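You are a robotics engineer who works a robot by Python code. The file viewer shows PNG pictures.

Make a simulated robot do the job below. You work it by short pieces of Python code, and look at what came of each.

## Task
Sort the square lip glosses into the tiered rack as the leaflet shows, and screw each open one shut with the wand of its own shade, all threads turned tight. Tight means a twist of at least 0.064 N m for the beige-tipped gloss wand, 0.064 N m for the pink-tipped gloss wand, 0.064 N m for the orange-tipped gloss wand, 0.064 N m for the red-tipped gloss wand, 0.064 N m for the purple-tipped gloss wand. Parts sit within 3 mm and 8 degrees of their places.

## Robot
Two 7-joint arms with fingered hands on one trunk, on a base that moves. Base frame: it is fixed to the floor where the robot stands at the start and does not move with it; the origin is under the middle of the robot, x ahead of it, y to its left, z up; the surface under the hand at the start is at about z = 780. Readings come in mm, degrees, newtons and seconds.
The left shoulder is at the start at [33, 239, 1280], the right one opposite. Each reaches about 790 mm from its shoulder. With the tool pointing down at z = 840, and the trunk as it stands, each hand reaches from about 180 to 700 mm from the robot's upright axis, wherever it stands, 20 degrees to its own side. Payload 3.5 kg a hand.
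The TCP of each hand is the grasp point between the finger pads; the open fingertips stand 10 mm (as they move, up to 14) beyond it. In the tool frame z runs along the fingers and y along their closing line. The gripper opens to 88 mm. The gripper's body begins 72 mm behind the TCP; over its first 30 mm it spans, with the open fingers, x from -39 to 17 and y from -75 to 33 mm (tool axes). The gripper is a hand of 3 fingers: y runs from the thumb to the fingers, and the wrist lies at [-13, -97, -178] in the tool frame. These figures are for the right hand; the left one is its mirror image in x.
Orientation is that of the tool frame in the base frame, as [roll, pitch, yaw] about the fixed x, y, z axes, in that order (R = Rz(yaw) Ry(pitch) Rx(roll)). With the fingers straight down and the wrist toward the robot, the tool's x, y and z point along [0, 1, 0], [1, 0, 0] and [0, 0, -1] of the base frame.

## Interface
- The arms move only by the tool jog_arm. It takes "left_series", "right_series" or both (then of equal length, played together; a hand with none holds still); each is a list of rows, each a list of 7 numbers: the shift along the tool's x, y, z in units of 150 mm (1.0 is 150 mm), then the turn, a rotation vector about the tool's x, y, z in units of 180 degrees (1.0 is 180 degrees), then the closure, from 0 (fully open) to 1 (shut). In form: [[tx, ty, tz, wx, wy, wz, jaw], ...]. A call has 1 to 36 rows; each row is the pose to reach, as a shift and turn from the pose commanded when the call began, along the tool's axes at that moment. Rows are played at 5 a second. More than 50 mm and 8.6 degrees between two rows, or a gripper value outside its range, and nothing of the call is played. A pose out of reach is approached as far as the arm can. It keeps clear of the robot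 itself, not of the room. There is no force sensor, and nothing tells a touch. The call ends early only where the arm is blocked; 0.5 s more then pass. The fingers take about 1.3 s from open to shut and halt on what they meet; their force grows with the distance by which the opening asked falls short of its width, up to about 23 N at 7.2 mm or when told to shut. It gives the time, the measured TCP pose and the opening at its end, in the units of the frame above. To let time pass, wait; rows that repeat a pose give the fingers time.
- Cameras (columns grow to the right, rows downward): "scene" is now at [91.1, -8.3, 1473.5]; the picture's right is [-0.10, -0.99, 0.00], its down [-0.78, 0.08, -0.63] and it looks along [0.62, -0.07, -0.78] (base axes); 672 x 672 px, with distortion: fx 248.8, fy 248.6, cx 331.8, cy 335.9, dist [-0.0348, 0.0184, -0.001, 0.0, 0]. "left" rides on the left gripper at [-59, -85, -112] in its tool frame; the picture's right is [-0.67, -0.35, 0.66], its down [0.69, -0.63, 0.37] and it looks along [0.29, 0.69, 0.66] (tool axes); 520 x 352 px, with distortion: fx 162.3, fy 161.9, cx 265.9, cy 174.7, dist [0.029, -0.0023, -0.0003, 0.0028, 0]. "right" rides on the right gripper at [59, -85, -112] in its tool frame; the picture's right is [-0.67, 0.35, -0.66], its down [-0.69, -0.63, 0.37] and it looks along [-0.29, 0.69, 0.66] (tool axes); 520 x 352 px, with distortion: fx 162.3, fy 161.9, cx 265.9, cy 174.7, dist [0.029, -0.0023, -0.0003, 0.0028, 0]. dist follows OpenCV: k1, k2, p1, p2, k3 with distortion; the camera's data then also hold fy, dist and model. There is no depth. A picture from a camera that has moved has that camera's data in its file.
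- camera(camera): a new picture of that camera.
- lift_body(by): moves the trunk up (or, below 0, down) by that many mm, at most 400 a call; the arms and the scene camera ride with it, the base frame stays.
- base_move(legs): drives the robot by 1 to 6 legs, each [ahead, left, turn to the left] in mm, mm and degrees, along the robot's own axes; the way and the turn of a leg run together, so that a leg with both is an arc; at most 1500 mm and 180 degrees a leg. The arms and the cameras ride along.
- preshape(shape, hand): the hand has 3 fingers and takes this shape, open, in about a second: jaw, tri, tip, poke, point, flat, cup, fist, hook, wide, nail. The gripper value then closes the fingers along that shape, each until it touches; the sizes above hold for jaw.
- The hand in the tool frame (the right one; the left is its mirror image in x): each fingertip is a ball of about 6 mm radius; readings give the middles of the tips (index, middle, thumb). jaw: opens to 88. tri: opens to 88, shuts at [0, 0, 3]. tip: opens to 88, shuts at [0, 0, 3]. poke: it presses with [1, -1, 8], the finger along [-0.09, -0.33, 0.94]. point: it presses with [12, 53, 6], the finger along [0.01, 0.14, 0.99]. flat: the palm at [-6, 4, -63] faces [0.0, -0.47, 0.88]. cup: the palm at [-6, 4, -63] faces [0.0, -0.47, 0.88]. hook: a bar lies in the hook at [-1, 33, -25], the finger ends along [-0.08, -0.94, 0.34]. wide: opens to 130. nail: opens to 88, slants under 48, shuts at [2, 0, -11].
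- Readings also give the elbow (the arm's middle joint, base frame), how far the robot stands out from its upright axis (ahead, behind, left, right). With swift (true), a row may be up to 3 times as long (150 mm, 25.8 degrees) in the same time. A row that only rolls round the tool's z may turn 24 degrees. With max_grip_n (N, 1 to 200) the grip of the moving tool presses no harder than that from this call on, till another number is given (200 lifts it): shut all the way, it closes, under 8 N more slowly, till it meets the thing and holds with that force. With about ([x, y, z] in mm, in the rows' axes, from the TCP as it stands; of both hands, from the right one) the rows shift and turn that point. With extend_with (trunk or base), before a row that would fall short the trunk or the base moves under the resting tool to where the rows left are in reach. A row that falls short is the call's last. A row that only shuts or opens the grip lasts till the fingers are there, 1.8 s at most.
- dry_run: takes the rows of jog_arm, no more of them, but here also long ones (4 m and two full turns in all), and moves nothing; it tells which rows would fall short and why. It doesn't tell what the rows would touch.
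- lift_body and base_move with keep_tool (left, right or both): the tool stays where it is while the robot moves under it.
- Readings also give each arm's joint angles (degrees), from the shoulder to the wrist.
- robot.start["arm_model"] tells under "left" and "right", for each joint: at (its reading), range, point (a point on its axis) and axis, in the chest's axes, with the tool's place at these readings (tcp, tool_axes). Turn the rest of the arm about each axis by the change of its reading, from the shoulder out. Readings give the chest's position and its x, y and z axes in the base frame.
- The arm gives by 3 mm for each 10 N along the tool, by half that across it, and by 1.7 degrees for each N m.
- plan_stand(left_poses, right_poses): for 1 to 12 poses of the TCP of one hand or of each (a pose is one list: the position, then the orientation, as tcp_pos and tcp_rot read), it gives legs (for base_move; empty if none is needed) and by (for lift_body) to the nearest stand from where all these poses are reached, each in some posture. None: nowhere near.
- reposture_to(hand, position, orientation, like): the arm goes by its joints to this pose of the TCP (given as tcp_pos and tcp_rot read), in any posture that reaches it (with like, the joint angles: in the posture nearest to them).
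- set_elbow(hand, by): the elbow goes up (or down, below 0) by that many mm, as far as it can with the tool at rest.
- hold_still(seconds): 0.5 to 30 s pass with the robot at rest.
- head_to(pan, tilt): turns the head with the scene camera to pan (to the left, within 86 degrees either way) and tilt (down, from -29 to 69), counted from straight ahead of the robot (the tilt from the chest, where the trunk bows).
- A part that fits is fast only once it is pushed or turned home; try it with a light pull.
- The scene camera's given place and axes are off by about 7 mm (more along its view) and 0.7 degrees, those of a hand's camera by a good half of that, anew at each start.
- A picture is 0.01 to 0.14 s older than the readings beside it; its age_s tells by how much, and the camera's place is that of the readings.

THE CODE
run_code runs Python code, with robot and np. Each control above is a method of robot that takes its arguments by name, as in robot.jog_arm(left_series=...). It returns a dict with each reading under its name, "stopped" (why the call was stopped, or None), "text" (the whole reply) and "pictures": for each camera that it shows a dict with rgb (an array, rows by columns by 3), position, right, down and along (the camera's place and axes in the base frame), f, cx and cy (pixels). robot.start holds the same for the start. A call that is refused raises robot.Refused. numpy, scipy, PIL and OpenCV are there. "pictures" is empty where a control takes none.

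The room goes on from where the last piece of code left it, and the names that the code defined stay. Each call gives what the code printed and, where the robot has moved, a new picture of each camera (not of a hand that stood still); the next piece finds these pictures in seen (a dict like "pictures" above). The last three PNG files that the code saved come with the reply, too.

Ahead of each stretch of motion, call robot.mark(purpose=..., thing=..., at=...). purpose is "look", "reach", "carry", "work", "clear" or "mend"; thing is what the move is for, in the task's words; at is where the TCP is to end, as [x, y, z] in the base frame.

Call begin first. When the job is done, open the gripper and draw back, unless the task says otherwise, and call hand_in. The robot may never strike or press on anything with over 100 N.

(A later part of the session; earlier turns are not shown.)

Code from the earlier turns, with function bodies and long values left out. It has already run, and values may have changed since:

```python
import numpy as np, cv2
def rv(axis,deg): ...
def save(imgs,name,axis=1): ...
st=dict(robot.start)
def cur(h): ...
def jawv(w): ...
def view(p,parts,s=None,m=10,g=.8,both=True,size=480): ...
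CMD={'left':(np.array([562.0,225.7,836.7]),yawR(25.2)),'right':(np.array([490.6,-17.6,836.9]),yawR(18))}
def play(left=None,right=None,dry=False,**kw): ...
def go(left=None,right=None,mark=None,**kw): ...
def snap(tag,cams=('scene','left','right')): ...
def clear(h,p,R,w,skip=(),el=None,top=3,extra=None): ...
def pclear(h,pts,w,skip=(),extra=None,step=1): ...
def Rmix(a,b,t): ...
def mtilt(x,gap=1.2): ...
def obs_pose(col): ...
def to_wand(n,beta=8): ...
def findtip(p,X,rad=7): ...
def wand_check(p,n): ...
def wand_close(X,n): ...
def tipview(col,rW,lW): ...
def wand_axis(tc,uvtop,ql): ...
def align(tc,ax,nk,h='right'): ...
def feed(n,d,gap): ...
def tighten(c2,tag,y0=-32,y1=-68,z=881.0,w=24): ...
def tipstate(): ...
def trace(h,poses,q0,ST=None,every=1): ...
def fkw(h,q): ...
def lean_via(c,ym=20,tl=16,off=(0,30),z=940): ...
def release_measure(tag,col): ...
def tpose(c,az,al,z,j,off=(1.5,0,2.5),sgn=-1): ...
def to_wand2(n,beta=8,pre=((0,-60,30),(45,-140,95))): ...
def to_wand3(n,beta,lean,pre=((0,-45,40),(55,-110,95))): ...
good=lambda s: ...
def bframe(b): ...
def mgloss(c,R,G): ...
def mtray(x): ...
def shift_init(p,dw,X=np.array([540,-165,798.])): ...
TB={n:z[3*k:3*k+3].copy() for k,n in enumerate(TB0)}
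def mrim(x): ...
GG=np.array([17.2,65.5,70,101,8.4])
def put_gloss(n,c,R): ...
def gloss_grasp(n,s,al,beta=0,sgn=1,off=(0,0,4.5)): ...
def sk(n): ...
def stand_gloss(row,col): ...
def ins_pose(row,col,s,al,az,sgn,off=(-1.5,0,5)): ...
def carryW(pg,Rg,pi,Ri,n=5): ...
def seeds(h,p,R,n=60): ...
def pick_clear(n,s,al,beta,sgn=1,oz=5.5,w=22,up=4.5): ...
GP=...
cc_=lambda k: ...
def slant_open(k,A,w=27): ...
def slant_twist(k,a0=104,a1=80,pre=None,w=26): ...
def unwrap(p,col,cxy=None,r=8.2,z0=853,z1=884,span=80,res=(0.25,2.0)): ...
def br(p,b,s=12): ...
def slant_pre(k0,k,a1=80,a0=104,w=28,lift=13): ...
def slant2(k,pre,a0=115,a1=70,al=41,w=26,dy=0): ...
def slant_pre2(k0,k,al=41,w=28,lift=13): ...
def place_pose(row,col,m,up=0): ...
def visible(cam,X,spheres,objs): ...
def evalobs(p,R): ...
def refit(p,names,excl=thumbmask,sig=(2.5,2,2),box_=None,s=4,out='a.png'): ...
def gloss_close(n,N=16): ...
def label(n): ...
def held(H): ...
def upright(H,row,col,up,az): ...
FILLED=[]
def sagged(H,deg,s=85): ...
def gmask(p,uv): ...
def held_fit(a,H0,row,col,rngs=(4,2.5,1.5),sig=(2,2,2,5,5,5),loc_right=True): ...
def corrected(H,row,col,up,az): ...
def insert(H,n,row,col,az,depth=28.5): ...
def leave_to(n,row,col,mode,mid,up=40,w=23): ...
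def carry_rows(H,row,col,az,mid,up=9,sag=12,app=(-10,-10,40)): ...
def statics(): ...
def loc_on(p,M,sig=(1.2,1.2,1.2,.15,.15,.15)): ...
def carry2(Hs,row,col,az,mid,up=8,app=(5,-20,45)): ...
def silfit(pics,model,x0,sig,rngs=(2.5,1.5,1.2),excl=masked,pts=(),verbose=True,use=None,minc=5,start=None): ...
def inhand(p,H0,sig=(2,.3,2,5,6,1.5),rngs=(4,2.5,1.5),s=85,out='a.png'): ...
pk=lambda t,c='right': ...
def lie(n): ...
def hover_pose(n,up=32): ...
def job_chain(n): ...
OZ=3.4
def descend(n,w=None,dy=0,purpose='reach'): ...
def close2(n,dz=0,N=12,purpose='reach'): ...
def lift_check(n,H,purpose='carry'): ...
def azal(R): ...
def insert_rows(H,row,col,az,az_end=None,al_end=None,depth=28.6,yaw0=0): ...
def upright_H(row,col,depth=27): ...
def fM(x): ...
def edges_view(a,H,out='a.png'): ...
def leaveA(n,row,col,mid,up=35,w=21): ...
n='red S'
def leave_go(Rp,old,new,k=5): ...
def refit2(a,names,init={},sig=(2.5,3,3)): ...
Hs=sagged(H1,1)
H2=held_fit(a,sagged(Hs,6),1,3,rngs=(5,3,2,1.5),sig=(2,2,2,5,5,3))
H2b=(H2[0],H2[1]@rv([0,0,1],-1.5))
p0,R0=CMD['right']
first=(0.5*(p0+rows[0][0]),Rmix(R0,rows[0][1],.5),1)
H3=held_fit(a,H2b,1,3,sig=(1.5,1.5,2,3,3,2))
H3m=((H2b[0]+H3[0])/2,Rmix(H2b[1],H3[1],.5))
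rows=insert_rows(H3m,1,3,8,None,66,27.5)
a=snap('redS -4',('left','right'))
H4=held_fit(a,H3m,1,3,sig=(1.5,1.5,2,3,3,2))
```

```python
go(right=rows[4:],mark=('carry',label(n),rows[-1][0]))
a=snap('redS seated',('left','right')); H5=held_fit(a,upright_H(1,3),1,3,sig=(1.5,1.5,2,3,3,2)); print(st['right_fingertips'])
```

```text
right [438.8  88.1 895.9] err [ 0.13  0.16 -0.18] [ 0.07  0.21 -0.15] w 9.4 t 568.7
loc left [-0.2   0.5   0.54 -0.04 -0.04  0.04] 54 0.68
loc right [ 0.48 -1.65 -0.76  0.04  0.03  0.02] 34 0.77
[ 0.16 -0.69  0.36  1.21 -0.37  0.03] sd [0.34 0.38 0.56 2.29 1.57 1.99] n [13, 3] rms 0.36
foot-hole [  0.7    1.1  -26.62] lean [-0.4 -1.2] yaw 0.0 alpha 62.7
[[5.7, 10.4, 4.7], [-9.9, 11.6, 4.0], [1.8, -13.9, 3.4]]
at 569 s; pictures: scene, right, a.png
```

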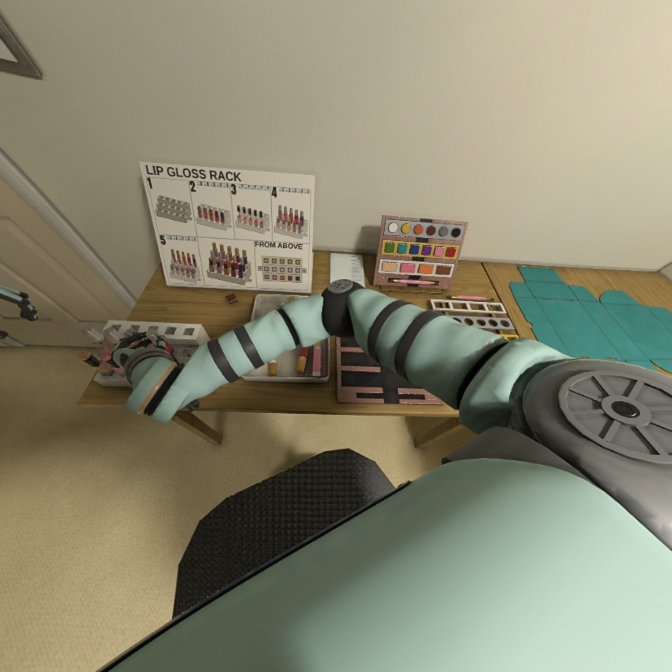

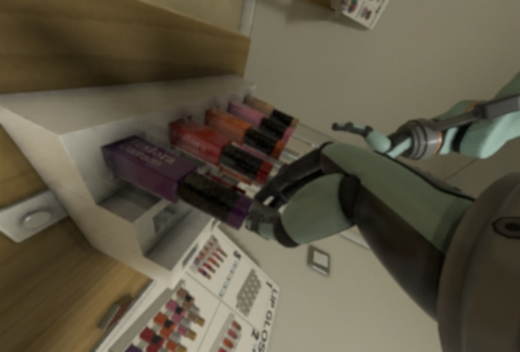

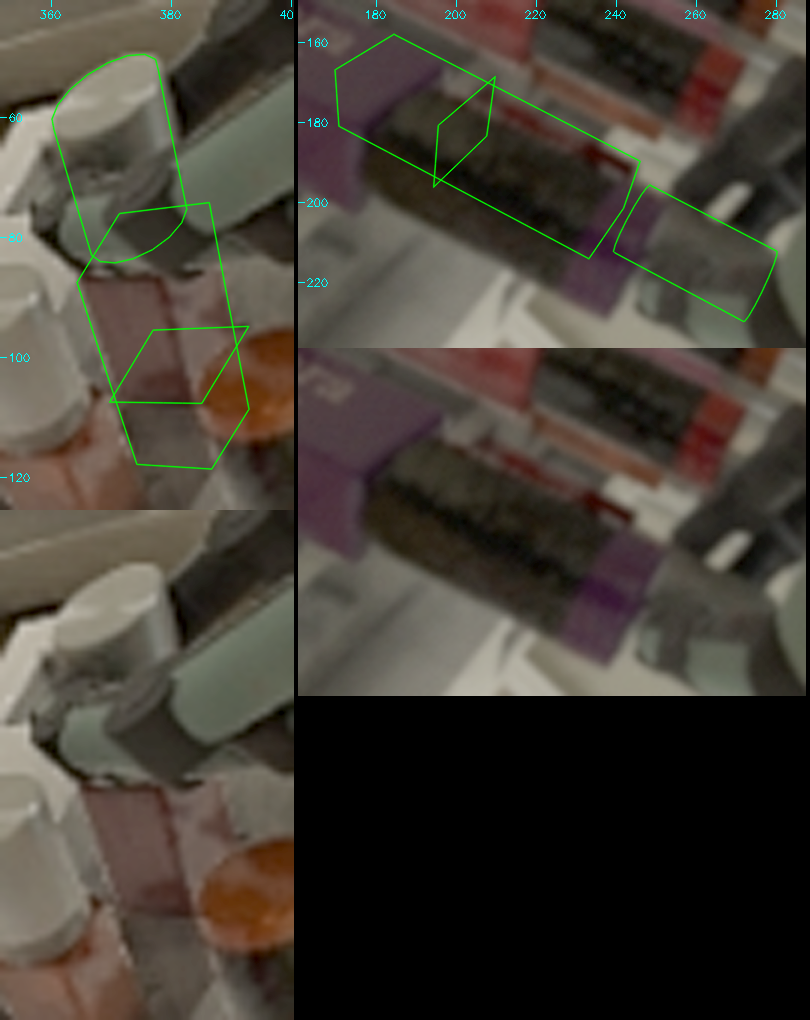

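```python
TB.pop('red S',None); names=list(TB)
for be in (0,4,8):
  pg,Rg=gloss_grasp('purple S',85,75,be,off=(-1.5,0,OZ))
  for dz,w,dy in ((7,16,0),(7,16,1),(5,19,2),(0,19,1),(0,23,3)): print(be,dz,w,dy,clear('right',pg+[0,dy,dz],Rg,w,top=3))
```

```text
0 7 16 0 [(-0.7, 'g_orange G', 'th0'), (0.6, 'g_purple Scap', 'mid0'), (2.5, 'g_orange Gcap', 'th0')]
0 7 16 1 [(0.1, 'g_orange G', 'th0'), (1.3, 'g_purple Scap', 'th0'), (3.3, 'g_orange Gcap', 'th0')]
0 5 19 2 [(-1.0, 'g_orange G', 'th0'), (0.7, 'g_purple Scap', 'th0'), (2.0, 'g_orange Gcap', 'th0')]
0 0 19 1 [(-4.2, 'g_orange G', 'th0'), (-1.1, 'g_orange Gcap', 'th0'), (0.2, 'g_purple Scap', 'th0')]
0 0 23 3 [(-4.2, 'g_orange G', 'th0'), (-1.1, 'g_orange Gcap', 'th0'), (0.2, 'g_purple Scap', 'th0')]
4 7 16 0 [(-1.5, 'g_orange G', 'th0'), (1.1, 'g_purple Scap', 'mid0'), (1.9, 'g_orange Gcap', 'th0')]
4 7 16 1 [(-0.5, 'g_orange G', 'th0'), (0.8, 'g_purple Scap', 'th0'), (2.8, 'g_orange Gcap', 'th0')]
4 5 19 2 [(-2.1, 'g_orange G', 'th0'), (0.3, 'g_purple Scap', 'th0'), (1.2, 'g_orange Gcap', 'th0')]
4 0 19 1 [(-5.1, 'g_orange G', 'th0'), (-2.1, 'g_orange Gcap', 'th0'), (0.2, 'g_purple Scap', 'th0')]
4 0 23 3 [(-5.1, 'g_orange G', 'th0'), (-2.2, 'g_orange Gcap', 'th0'), (0.2, 'g_purple Scap', 'th0')]
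8 7 16 0 [(-2.1, 'g_orange G', 'th0'), (1.2, 'g_orange Gcap', 'th0'), (1.2, 'g_purple Scap', 'th0')]
8 7 16 1 [(-1.4, 'g_orange G', 'th0'), (0.4, 'g_purple Scap', 'th0'), (2.0, 'g_orange Gcap', 'th0')]
8 5 19 2 [(-3.0, 'g_orange G', 'th0'), (-0.1, 'g_purple Scap', 'th0'), (0.5, 'g_orange Gcap', 'th0')]
8 0 19 1 [(-5.7, 'g_orange G', 'th0'), (-3.1, 'g_orange Gcap', 'th0'), (0.2, 'g_purple Scap', 'th0')]
8 0 23 3 [(-5.7, 'g_orange G', 'th0'), (-3.3, 'g_orange Gcap', 'th0'), (0.2, 'g_purple Scap', 'th0')]
at 569 s; pictures: none, as the robot has not moved
```

```python
n='purple S'; GP[n]=(86,75,5)
def leave_and_hover(old,n,row,col,mid,w=16,up=35):
    Rp=leaveA(n,row,col,mid,up=up,w=w); assert play(None,Rp,dry=True)
    robot.mark(purpose='clear',thing=label(old),at=[float(v) for v in Rp[0][0]]); play(None,Rp[:1])
    go(right=Rp[1:],mark=('reach',label(n),gloss_grasp(n,*GP[n],off=(-1.5,0,OZ))[0]))
leave_and_hover('red S',n,1,3,(530,-20,960),w=16)
a=snap('hover purpleS'); r2=refit2(a,names,sig=(2,2,2))
```

```text
20 (0, (5.4, 'g_r12cap', 'mid0')) (0, (18.2, 'g_r13cap', 'idx0')) (140, 4) (array([ 241., -294.,  891.,  466.]), np.float64(423.0), np.float64(546.0))
right [438.9  88.  896.2] err [0.23 0.06 0.12] [ 0.07  0.21 -0.15] w 19.0 t 570.0
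right [ 624.4 -134.5  830.6] err [ 0.06 -0.19 -0.56] [ 0.12  0.06 -0.  ] w 15.8 t 574.3
purple S [ 539.5 -133.9    0.7] [ 0.6 -0.4  1.1]
orange G [ 561.1 -173.4    9.9] [ 0.9 -4.8  4.1]
purple G [ 553.4 -227.5  -10. ] [ 0.6  0.4 -0.5]
beige G [ 522.8 -122.5  189.1] [-0.4  0.  -0.1]
red G [ 535.8 -210.1  174.7] [-1.3 -0.1 -0.1]
pink G [ 429.2 -240.4    1.7] [-0.2 -0.4  0. ]
at 574 s; pictures: scene, right, a.png
```

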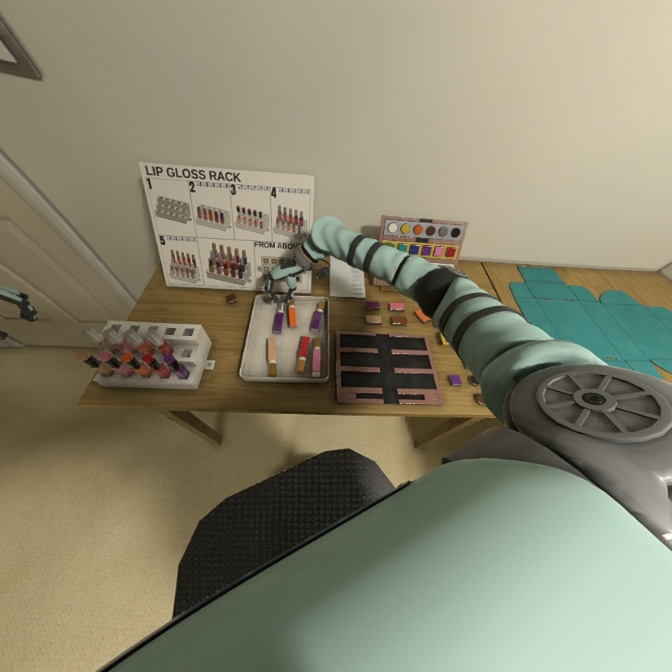

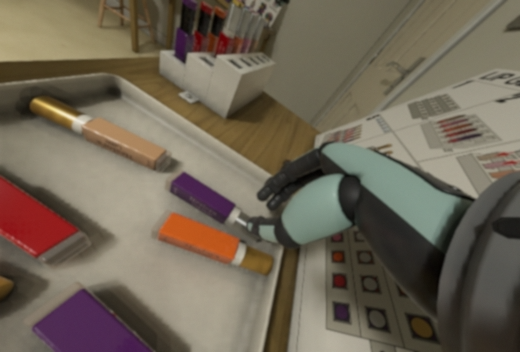

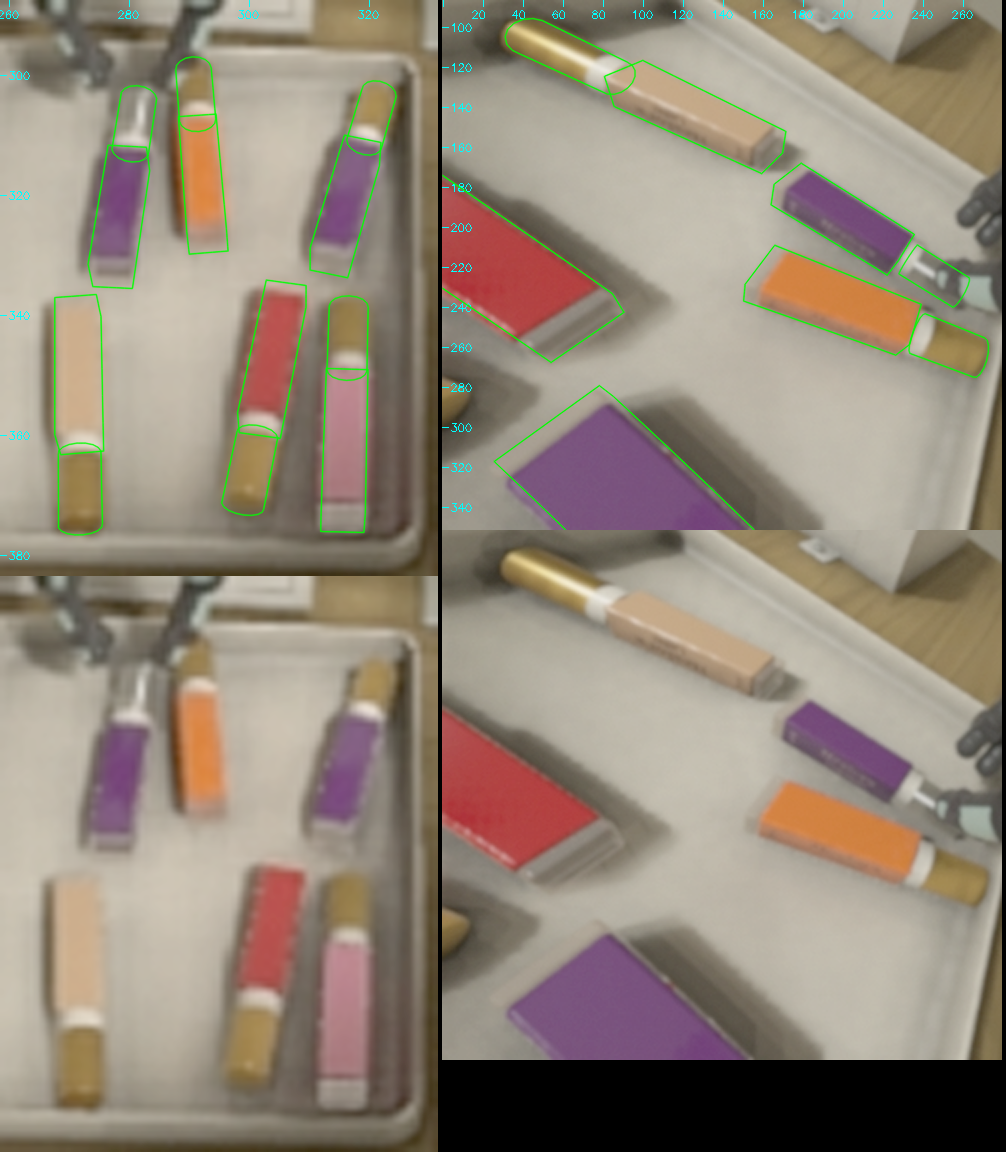

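```python
TB.update(r2)
for nm in names: put_gloss(nm,*lie(nm))
GP[n]=(85,75,5)
pg,Rg=gloss_grasp(n,*GP[n],off=(-1.5,0,OZ))
for dz,w,dy in ((7,16,0),(7,16,1),(7,28,-2),(0,21,0)): print(dz,w,dy,clear('right',pg+[0,dy,dz],Rg,w,top=3))
T,_=cur('right'); P0,R0=CMD['right']; e=(T-P0)*.6; j=jawv(16)
rows=[(pg-e+[0,dy,u],Rmix(R0,Rg,t),j) for u,t,dy in ((31,.4,0),(23,.8,.5),(14,1,.6),(9,1,.6),(6.8,1,.6))]
go(right=rows,mark=('reach',label(n),pg))
T,R=cur('right'); print((T-pg).round(1),st['right_fingertips'])
a=snap('purpleS +7',('right',)); p=a['right']
save([view(p,[V for n_ in ('purple S','orange G') for V in mgloss(*lie(n_),GG)],m=25,size=700,g=.6)],'a.png')
```

```text
7 16 0 [(-0.4, 'g_orange G', 'th0'), (1.2, 'g_purple Scap', 'mid0'), (2.8, 'g_orange Gcap', 'th0')]
7 16 1 [(0.5, 'g_orange G', 'th0'), (0.7, 'g_purple Scap', 'th0'), (3.6, 'g_orange Gcap', 'th0')]
7 28 -2 [(-6.7, 'g_orange G', 'th0'), (-4.0, 'g_orange Gcap', 'th0'), (5.0, 'g_purple Scap', 'mid0')]
0 21 0 [(-4.8, 'g_orange G', 'th0'), (-3.1, 'g_orange Gcap', 'th0'), (2.2, 'g_purple Scap', 'mid0')]
right [ 623.  -132.4  802.2] err [-0.88 -0.01 -1.09] [ 0.21  0.17 -0.22] w 15.8 t 575.8
[-0.9  0.7  6. ] [[4.5, 14.3, 2.6], [-9.9, 13.8, 4.3], [-0.6, -15.1, 2.8]]
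at 576 s; pictures: scene, right, a.png
```

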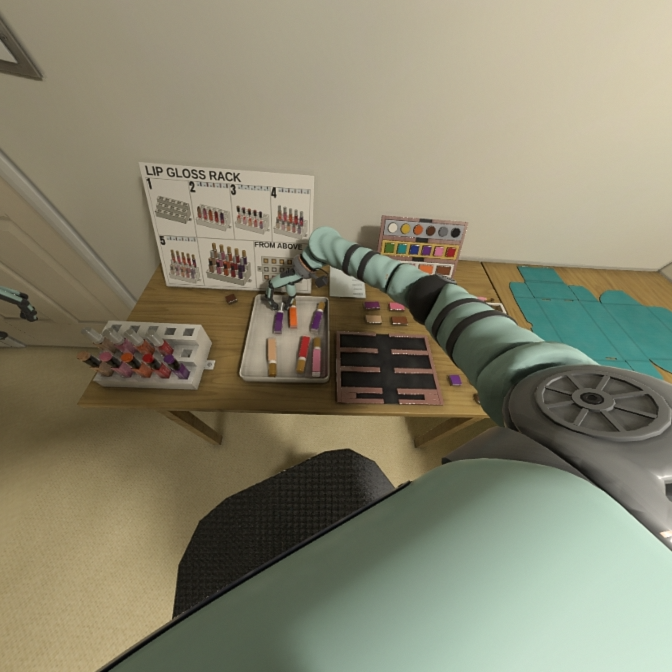

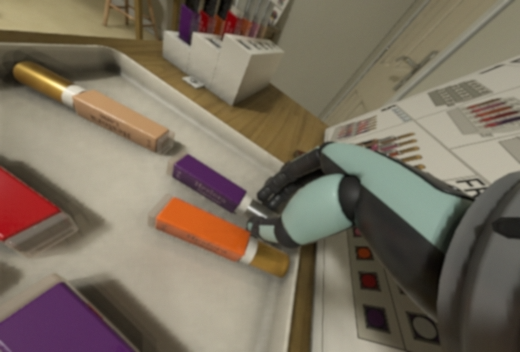

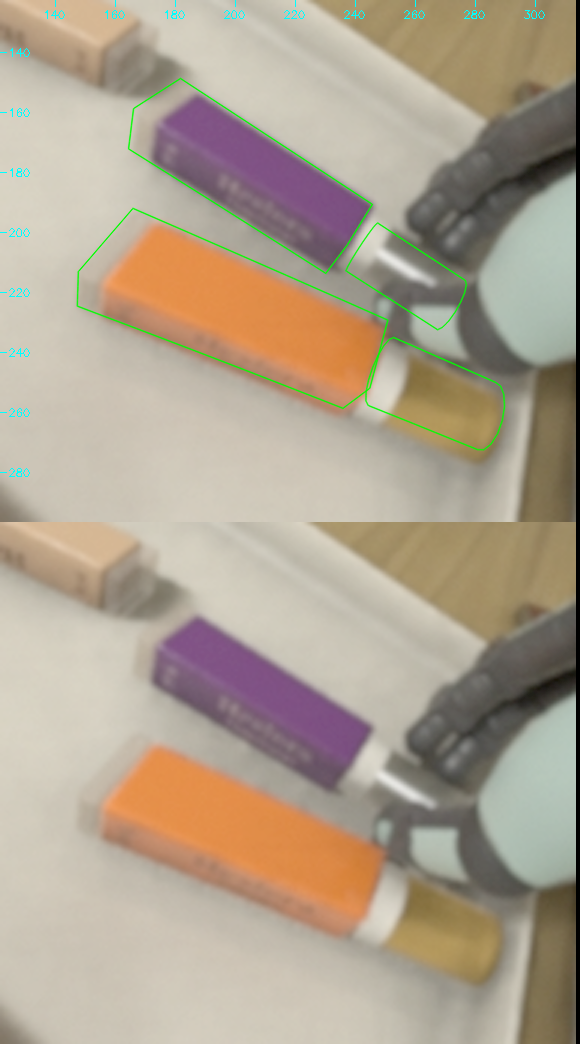

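```python
P0,R0=CMD['right']; e=np.array([-.5,0,-.3])
rows=[(P0+[0,-1,0],R0,jawv(22)),(P0+[0,-2,0],R0,jawv(28)),(P0+[0,-2,0],R0,jawv(28)),(pg-e+[0,0,3.5],R0,jawv(22)),(pg-e+[0,0,1],R0,jawv(22)),(pg-e,R0,jawv(22))]
go(right=rows,mark=('reach',label(n),pg))
T,R=cur('right'); print((T-pg).round(1),st['right_fingertips'])
a=snap('purpleS down',('right',)); p=a['right']
r_=refit(p,['purple S'],excl=gmask)
```

```text
right [ 624.5 -131.9  795.8] err [ 0.09  1.2  -0.66] [ 0.21  0.17 -0.22] w 21.7 t 577.2
[ 0.6  1.2 -0.4] [[5.1, 16.7, 2.9], [-9.2, 16.9, 4.6], [0.5, -17.9, 2.6]]
purple S [-0.3 -1.   1.2]
at 577 s; pictures: scene, right, a.png
```

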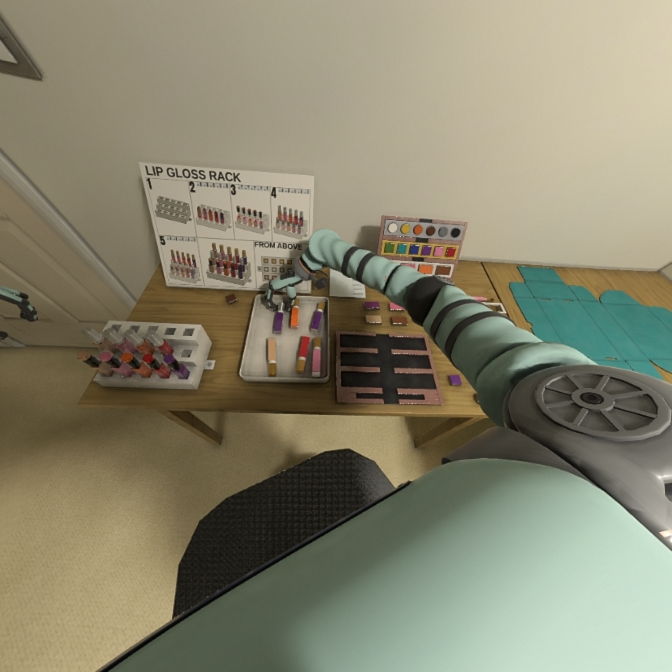

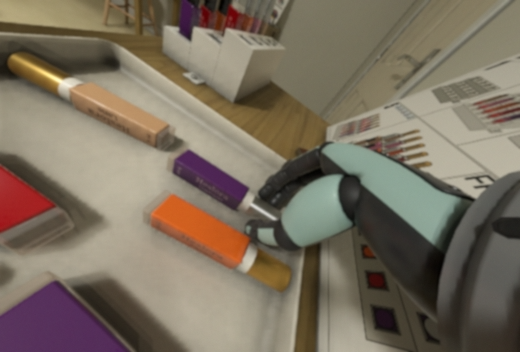

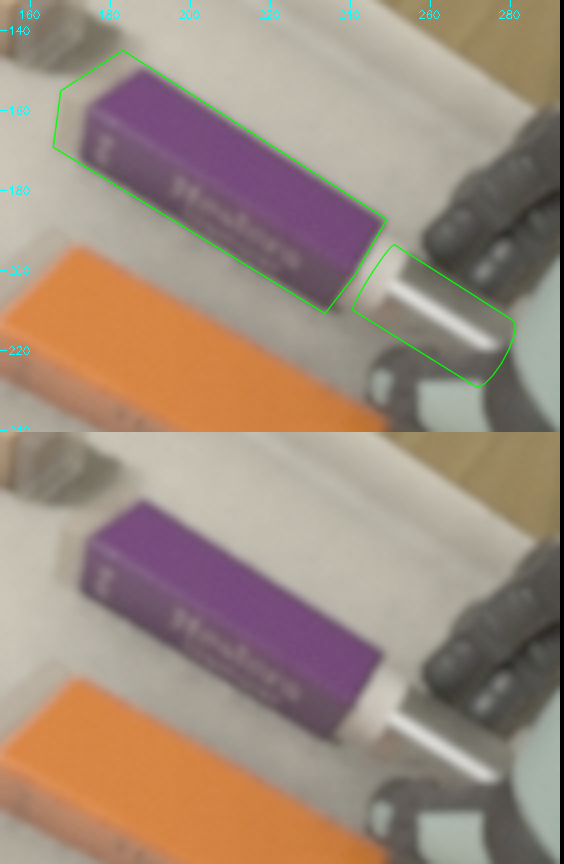

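```python
H=close2(n,0)
def axz(H): g=H[0]+H[1][:,2]*85; ax=H[1][:,2]; return g[2]+(-2-g[0])*ax[2]/ax[0]
if axz(H)<4.5:
    H1=lift_check(n,H); print(st['right_fingertips'])
```

```text
right [ 624.4 -131.8  795.3] err [-0.01  1.3  -1.16] [ 0.21  0.17 -0.12] w 12.6 t 578.1
[[5.2, 12.2, 2.2], [-9.2, 12.3, 3.0], [0.2, -12.7, 2.8]]
purple S closed grip point in tool [-0.4 -0.2  3.3] axis z at x=-2: 2.9 alpha 75.3 turn [-2.9  0.4 -1. ] tips 25.0
right [ 625.3 -132.   821.2] err [ 0.89  1.1  -0.26] [ 0.21  0.17 -0.12] w 11.4 t 579.8
purple S up grip point in tool [-0.8 -1.1  6.8] axis z at x=-2: 6.5 alpha 74.1 turn [-0.2  2.8 -1.1] tips 26.4
[[5.2, 12.2, 2.2], [-9.0, 12.4, 3.5], [0.1, -14.1, 3.5]]
at 580 s; pictures: scene, right, a.png
```

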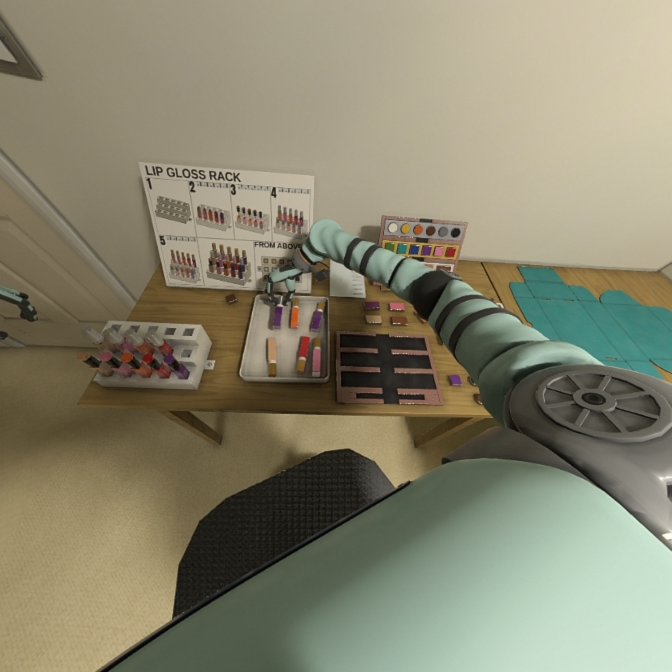

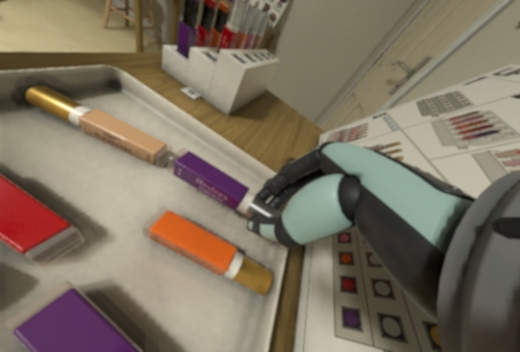

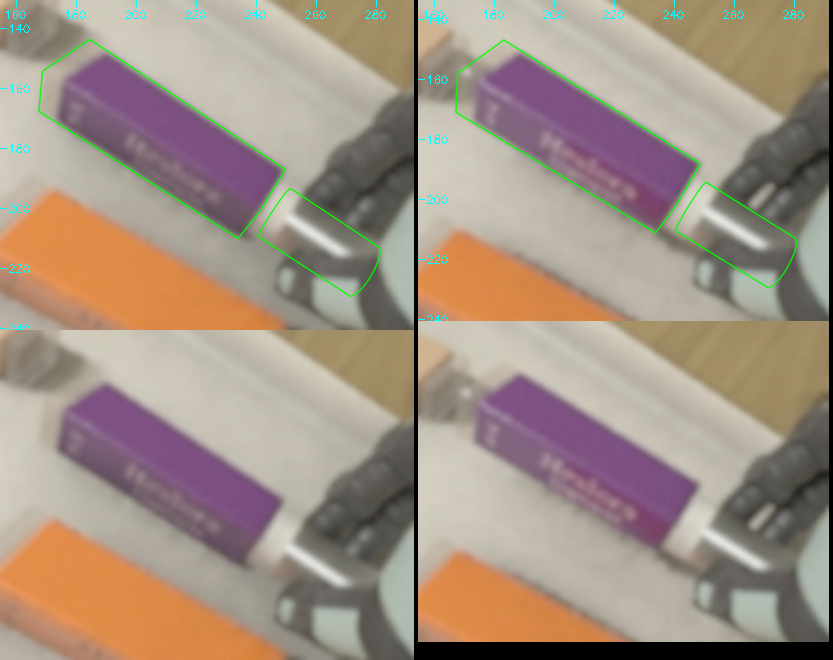

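```python
def best_fit(a,Hs,row,col,sags=(0,3,6,9)):
    import io,contextlib,re
    out=[]
    for sg in sags:
        buf=io.StringIO()
        with contextlib.redirect_stdout(buf): Hf=held_fit(a,sagged(Hs,sg) if sg else Hs,row,col,rngs=(5,3,2,1.5),sig=(2,2,2,5,5,3))
        t=buf.getvalue().strip().split('\n'); m=re.search(r'n \[(\d+), (\d+)\] rms ([\d.]+)',t[-2]); sc=int(m[1])*2+int(m[2])-60*float(m[3]); out.append((sc,sg,Hf)); print(sg,round(sc),m[0],t[-1])
    sc,sg,Hf=max(out,key=lambda o:o[0]); Hf=held_fit(a,Hf,row,col,rngs=(2,1.5),sig=(2,2,2,5,5,3)); edges_view(a,Hf,'b.png'); return Hf
Hs=sagged(H,3)
Rp=carry2(Hs,1,4,6,(550,-60,945),app=(-5,-25,45))
go(right=Rp,mark=('carry',label(n),ins_pose(1,4,85,68,8,1)[0]))
a=snap('purpleS over',('left','right')); H2=best_fit(a,Hs,1,4); print(st['right_fingertips'])
```

```text
22 held (16, (10.7, 'tier2', 'held')) (174, 19) (array([ 233., -315.,  879.,  437.]), np.float64(379.0), np.float64(548.0)) True [(-1.0, 'c_red', 'idx1'), (1.8, 'g_r13cap', 'mid0'), (11.9, 'g_r13', 'idx0')]
right [440.8  50.3 929.5] err [-1.06  0.98 -0.12] [0.07 0.35 0.14] w 11.3 t 584.7
0 119 n [32, 78] rms 0.38 foot-hole [-0.45  3.74  8.39] lean [ 0.3 -1.8] yaw 2.9 alpha 72.1
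3 119 n [32, 78] rms 0.38 foot-hole [-0.43  3.77  8.36] lean [ 0.3 -1.9] yaw 2.9 alpha 72.1
6 118 n [32, 78] rms 0.4 foot-hole [-0.43  3.77  8.36] lean [ 0.2 -1.9] yaw 2.9 alpha 72.0
9 77 n [17, 73] rms 0.5 foot-hole [11.45 11.07  8.74] lean [-9.6 -7.7] yaw 0.8 alpha 62.0
loc left [ 0.24 -0.51  0.52  0.04  0.01 -0.06] 58 0.77
loc right [ 0.97 -0.2  -0.05  0.    0.04 -0.01] 33 0.54
[-0.01 -0.03  0.02 -0.04 -0.    0.88] sd [0.31 0.28 0.16 0.32 0.37 1.43] n [30, 78] rms 0.36
foot-hole [-0.5   3.65  8.41] lean [ 0.3 -1.8] yaw 3.8 alpha 72.1
[[5.2, 12.2, 2.2], [-8.8, 12.0, 2.9], [0.9, -14.7, 2.4]]
at 585 s; pictures: scene, right, a.png, b.png
```

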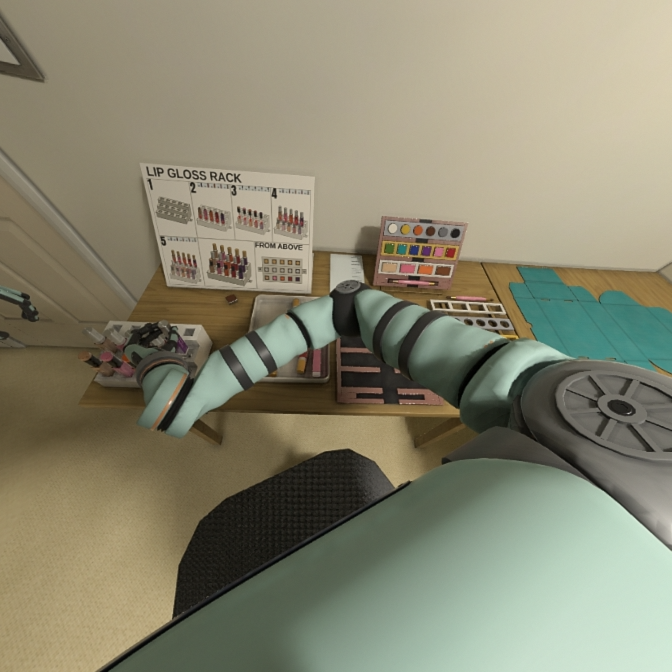

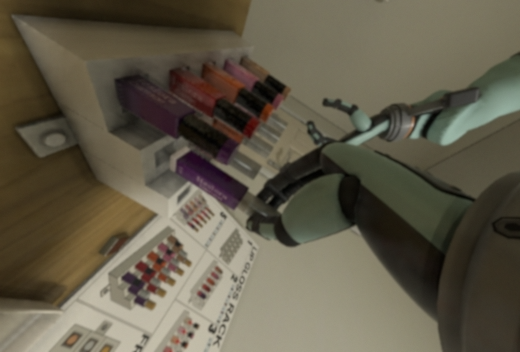

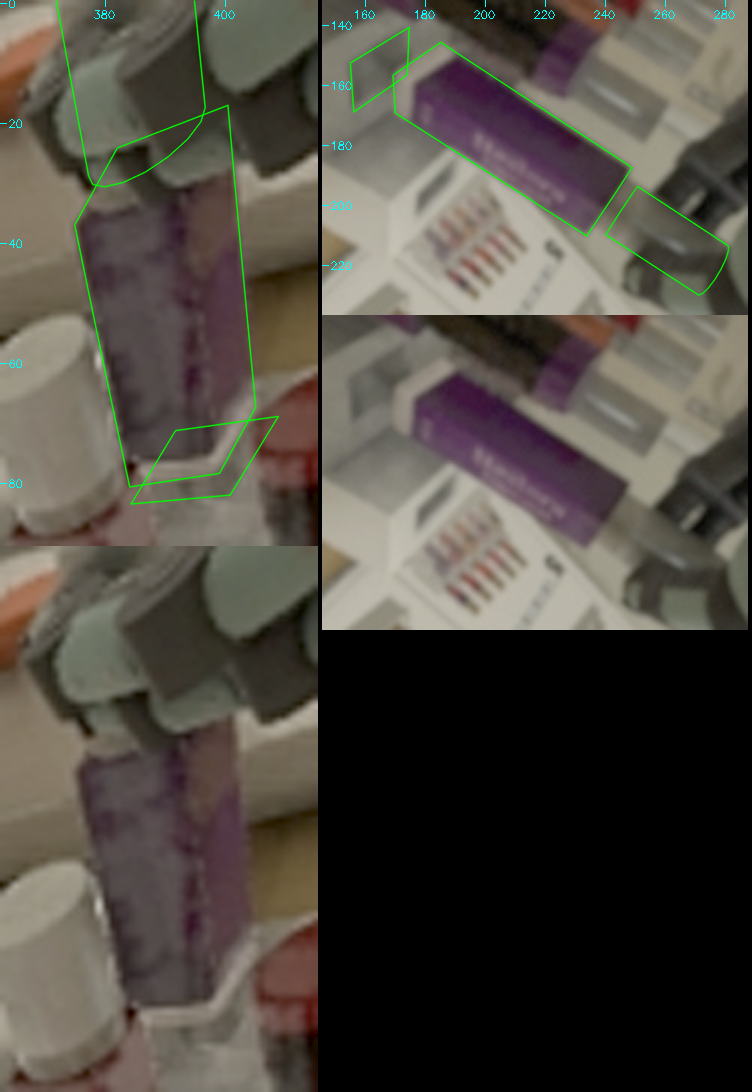

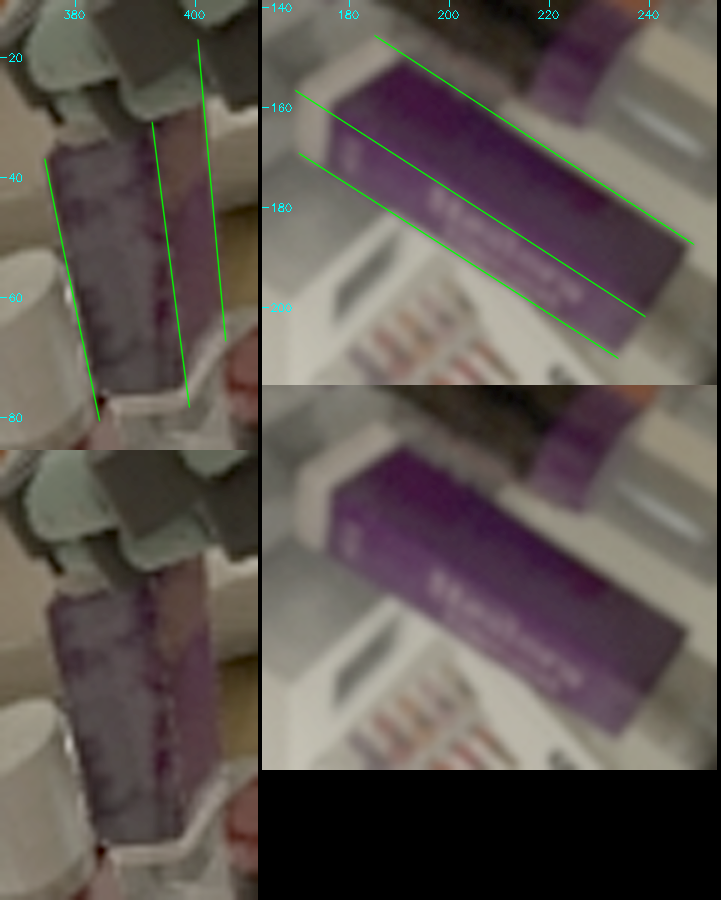

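```python
H2b=(H2[0],H2[1]@rv([0,0,1],-2)); rows=insert_rows(H2b,1,4,6,7,66,27.5)
go(right=rows[:4],mark=('carry',label(n),rows[-1][0]))
a=snap('purpleS -4',('left','right')); H3=held_fit(a,H2b,1,4,sig=(1.5,1.5,2,3,3,2)); print(st['right_fingertips'], (H3[0]-H2b[0]).round(1))
```

```text
az,alpha [ 0.9 72.5] -> [ 7. 66.] clear (10, (3.8, 'c_red', 'idx1')) open [(2.6, 'c_red', 'idx1'), (3.7, 'g_r13cap', 'mid0')]
right [442.1  50.2 916.8] err [ 0.2   1.72 -0.43] [0.02 0.31 0.21] w 11.3 t 586.3
loc left [ 0.2  -0.46  0.68  0.04  0.01 -0.07] 65 0.8
loc right [ 0.61  0.08 -0.75  0.    0.04 -0.02] 34 0.65
[-0.46  0.05 -0.21 -0.68  0.02  3.09] sd [0.27 0.25 0.21 0.28 0.32 1.26] n [20, 89] rms 0.41
foot-hole [ 0.88 -0.29 -4.51] lean [-0.1  0.7] yaw 3.2 alpha 72.1
[[5.2, 12.2, 2.2], [-8.5, 11.9, 4.4], [-0.8, -13.8, 3.7]] [ 0.4 -0.9 -0.4]
at 586 s; pictures: scene, right, a.png
```

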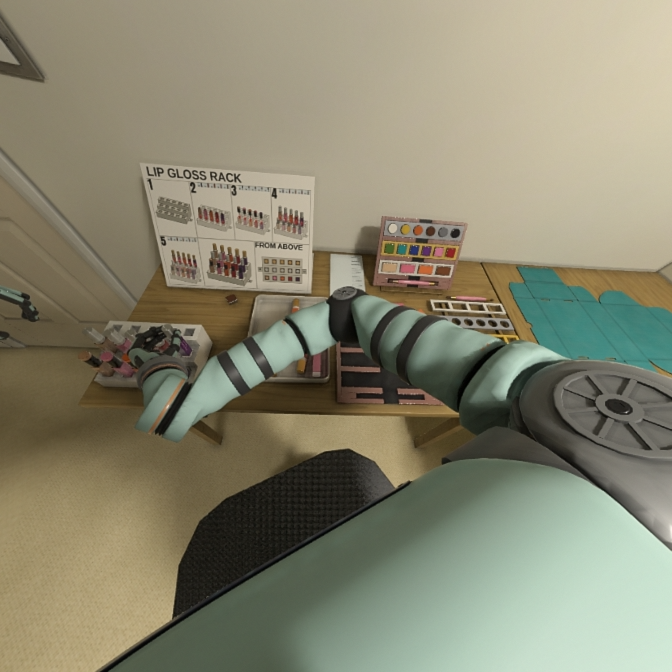

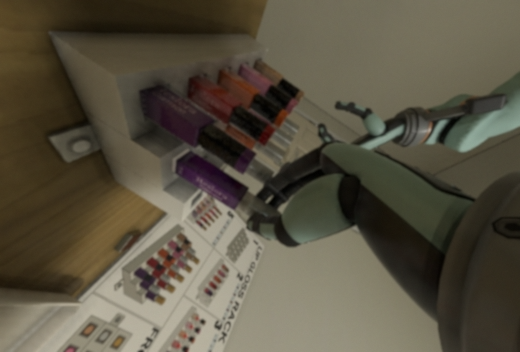

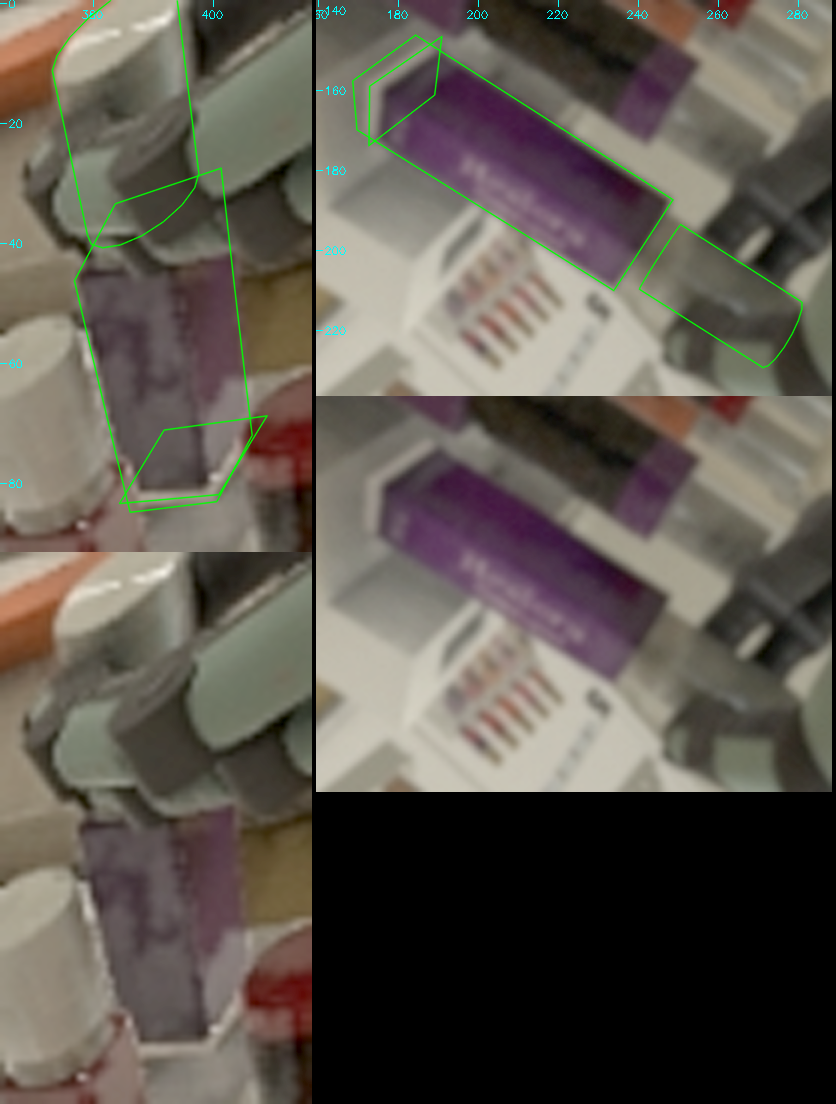

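```python
Hm=((H2b[0]+H3[0])/2,Rmix(H2b[1],H3[1],.4)); rows=insert_rows(Hm,1,4,6,5,65,27.5); print(rows[3][0]-CMD['right'][0])
go(right=rows[4:],mark=('carry',label(n),rows[-1][0]))
a=snap('purpleS seated',('left','right')); H5=held_fit(a,upright_H(1,4),1,4,sig=(1.5,1.5,2,3,3,2)); print(st['right_fingertips'])
```

```text
az,alpha [-0.3 72.4] -> [ 5. 65.] clear (10, (4.4, 'c_red', 'idx1')) open [(3.4, 'c_red', 'idx1'), (3.9, 'g_r13cap', 'mid0')]
[-1.03 -0.59  0.42]
right [441.   48.1 894.4] err [ 0.09  0.58 -0.27] [ 0.18 -0.   -0.21] w 11.7 t 588.0
loc left [ 0.    0.03  0.17  0.02  0.02 -0.  ] 66 0.77
loc right [ 0.87 -0.44 -1.29  0.03  0.04 -0.01] 30 0.79
[ 0.21 -1.29 -1.45  0.84 -0.22  1.07] sd [0.24 0.25 0.25 0.45 0.43 1.74] n [14, 58] rms 0.47
foot-hole [  0.52  -0.04 -28.44] lean [-0.2 -0.8] yaw 1.1 alpha 64.7
[[5.2, 12.2, 2.2], [-9.2, 12.2, 3.4], [-0.8, -13.8, 3.7]]
at 588 s; pictures: scene, right, a.png
```

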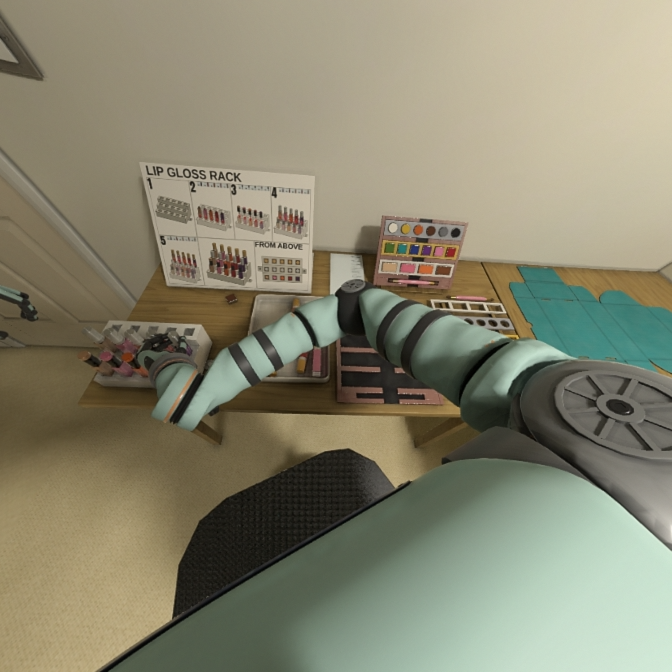

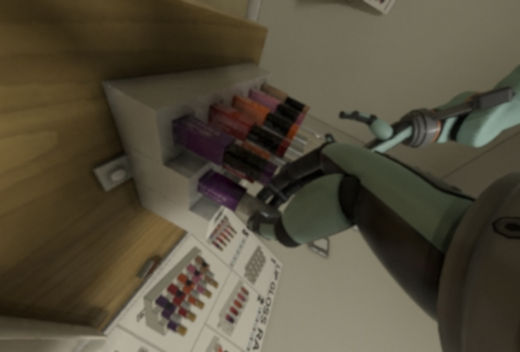

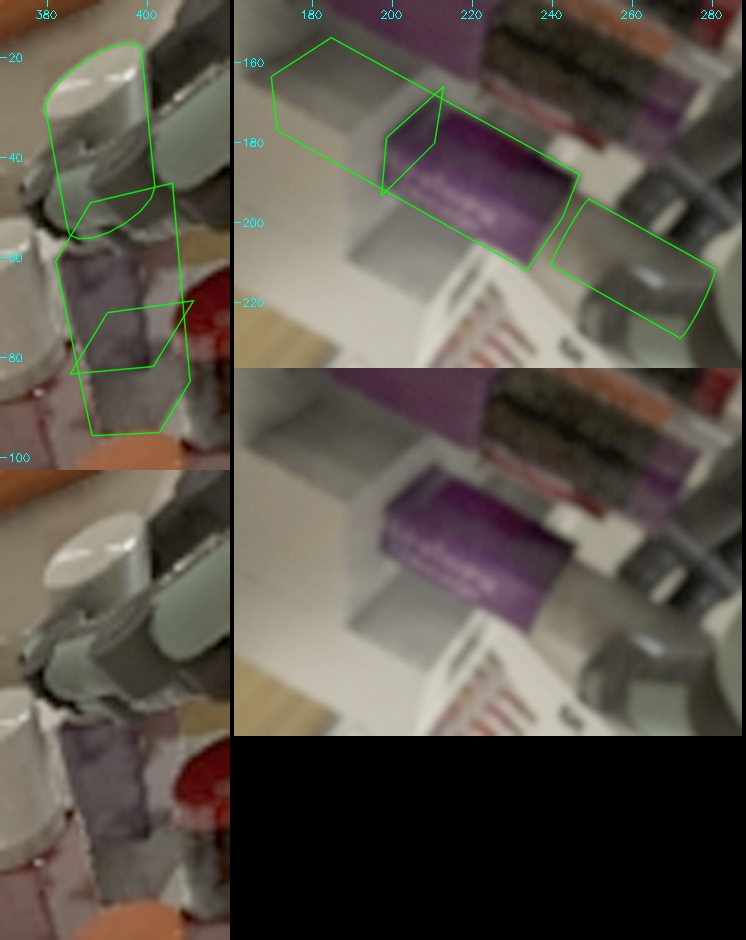

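```python
TB.pop('purple S',None); names=list(TB); FILLED.append((1,4)); stand_gloss(1,4)
n='beige G'
for al,be in ((74,2),(70,2),(70,6),(68,0)):
    pg,Rg=gloss_grasp(n,85,al,be,off=(-1.5,0,OZ)); print(al,be,pg.round(),clear('right',pg,Rg,24,skip=['g_'+n],top=3))
    c,Rb=lie(n); Hn=(Rg.T@(c-pg),Rg.T@Rb)
    for sg in (0,5):
        p_,R_=upright(sagged(Hn,sg) if sg else Hn,2,0,-28,90); print('   sag',sg,np.round(azal(R_),1),R_[:,1].round(2),clear('right',p_,R_,20,top=3))
```

```text
74 2 [ 437. -137.  795.] [(2.3, 'trayfloor', 'idx0'), (4.1, 'trayF', 'idx1'), (6.2, 'table', 'idx0')]
   sag 0 [89.1 74. ] [ 1.   -0.02 -0.  ] [(-1.9, 'g_r13cap', 'flange'), (8.3, 'g_r12cap', 'palm'), (11.7, 'g_r14cap', 'flange')]
   sag 5 [89.1 69. ] [ 1.   -0.02 -0.  ] [(7.5, 'g_r13cap', 'flange'), (12.7, 'g_r10cap', 'th0'), (15.1, 'g_r12cap', 'palm')]
70 2 [ 436. -137.  795.] [(1.9, 'trayfloor', 'idx0'), (2.7, 'trayF', 'idx1'), (5.8, 'table', 'idx0')]
   sag 0 [89.1 70. ] [ 1.   -0.02 -0.  ] [(5.5, 'g_r13cap', 'flange'), (12.7, 'g_r10cap', 'th0'), (13.7, 'g_r12cap', 'palm')]
   sag 5 [89.1 65. ] [ 1.   -0.02 -0.  ] [(12.9, 'g_r10cap', 'th0'), (15.8, 'g_r13cap', 'flange'), (17.3, 'g_r11cap', 'th1')]
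70 6 [ 436. -137.  795.] [(2.0, 'trayfloor', 'th0'), (4.0, 'trayF', 'idx1'), (5.9, 'table', 'th0')]
   sag 0 [85.1 70. ] [ 1.   -0.09 -0.  ] [(9.8, 'g_r13cap', 'flange'), (11.6, 'g_r12cap', 'palm'), (11.9, 'g_r10cap', 'th0')]
   sag 5 [85.1 65. ] [ 1.   -0.09 -0.  ] [(12.3, 'g_r10cap', 'th0'), (17.4, 'g_r11cap', 'th1'), (18.8, 'g_r13cap', 'flange')]
68 0 [ 436. -136.  795.] [(1.0, 'trayfloor', 'idx0'), (1.5, 'trayF', 'idx1'), (4.9, 'table', 'idx0')]
   sag 0 [91.1 68. ] [ 1.    0.02 -0.  ] [(8.7, 'g_r13cap', 'flange'), (13.0, 'g_r10cap', 'th0'), (15.9, 'g_r11cap', 'th1')]
   sag 5 [91.1 63. ] [ 1.    0.02 -0.  ] [(13.2, 'g_r10cap', 'th0'), (18.3, 'g_r11cap', 'th1'), (19.4, 'g_r13cap', 'flange')]
at 588 s; pictures: none, as the robot has not moved
```

```python
GP[n]=(85,73,5)
Rp=leaveA(n,1,4,(445,-45,935),w=24)
if pclear('right',Rp[4:],24)[1][0]>8:
    leave_and_hover('purple S',n,1,4,(445,-45,935),w=24)
    a=snap('hover beigeG'); r2=refit2(a,names,{'orange G':(560,-173,1.)},sig=(2,2,2.5))
```

```text
15 (0, (3.5, 'c_red', 'idx1')) (0, (19.9, 'g_r14cap', 'idx0')) (177, 3) (array([ 241., -424.,  844.,  330.]), np.float64(314.0), np.float64(438.0))
15 (0, (3.5, 'c_red', 'idx1')) (0, (19.9, 'g_r14cap', 'idx0')) (177, 3) (array([ 241., -424.,  844.,  330.]), np.float64(314.0), np.float64(438.0))
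right [440.8  47.9 894.3] err [-0.11  0.38 -0.37] [ 0.09  0.08 -0.19] w 17.8 t 589.0
right [ 435.6 -136.5  831.4] err [-0.95  0.16  1.1 ] [ 0.09 -0.16 -0.1 ] w 21.8 t 592.2
orange G [ 559.4 -175.7    2.4] [-0.6 -2.7  1.4]
purple G [ 553.4 -227.5  -10. ] [0. 0. 0.]
beige G [ 522.8 -123.3  189.5] [-0.1 -0.7  0.4]
red G [ 538.  -212.5  172.1] [ 2.2 -2.4 -2.6]
pink G [ 429.8 -240.4    0.6] [ 0.6  0.  -1.1]
at 592 s; pictures: scene, right, a.png
```

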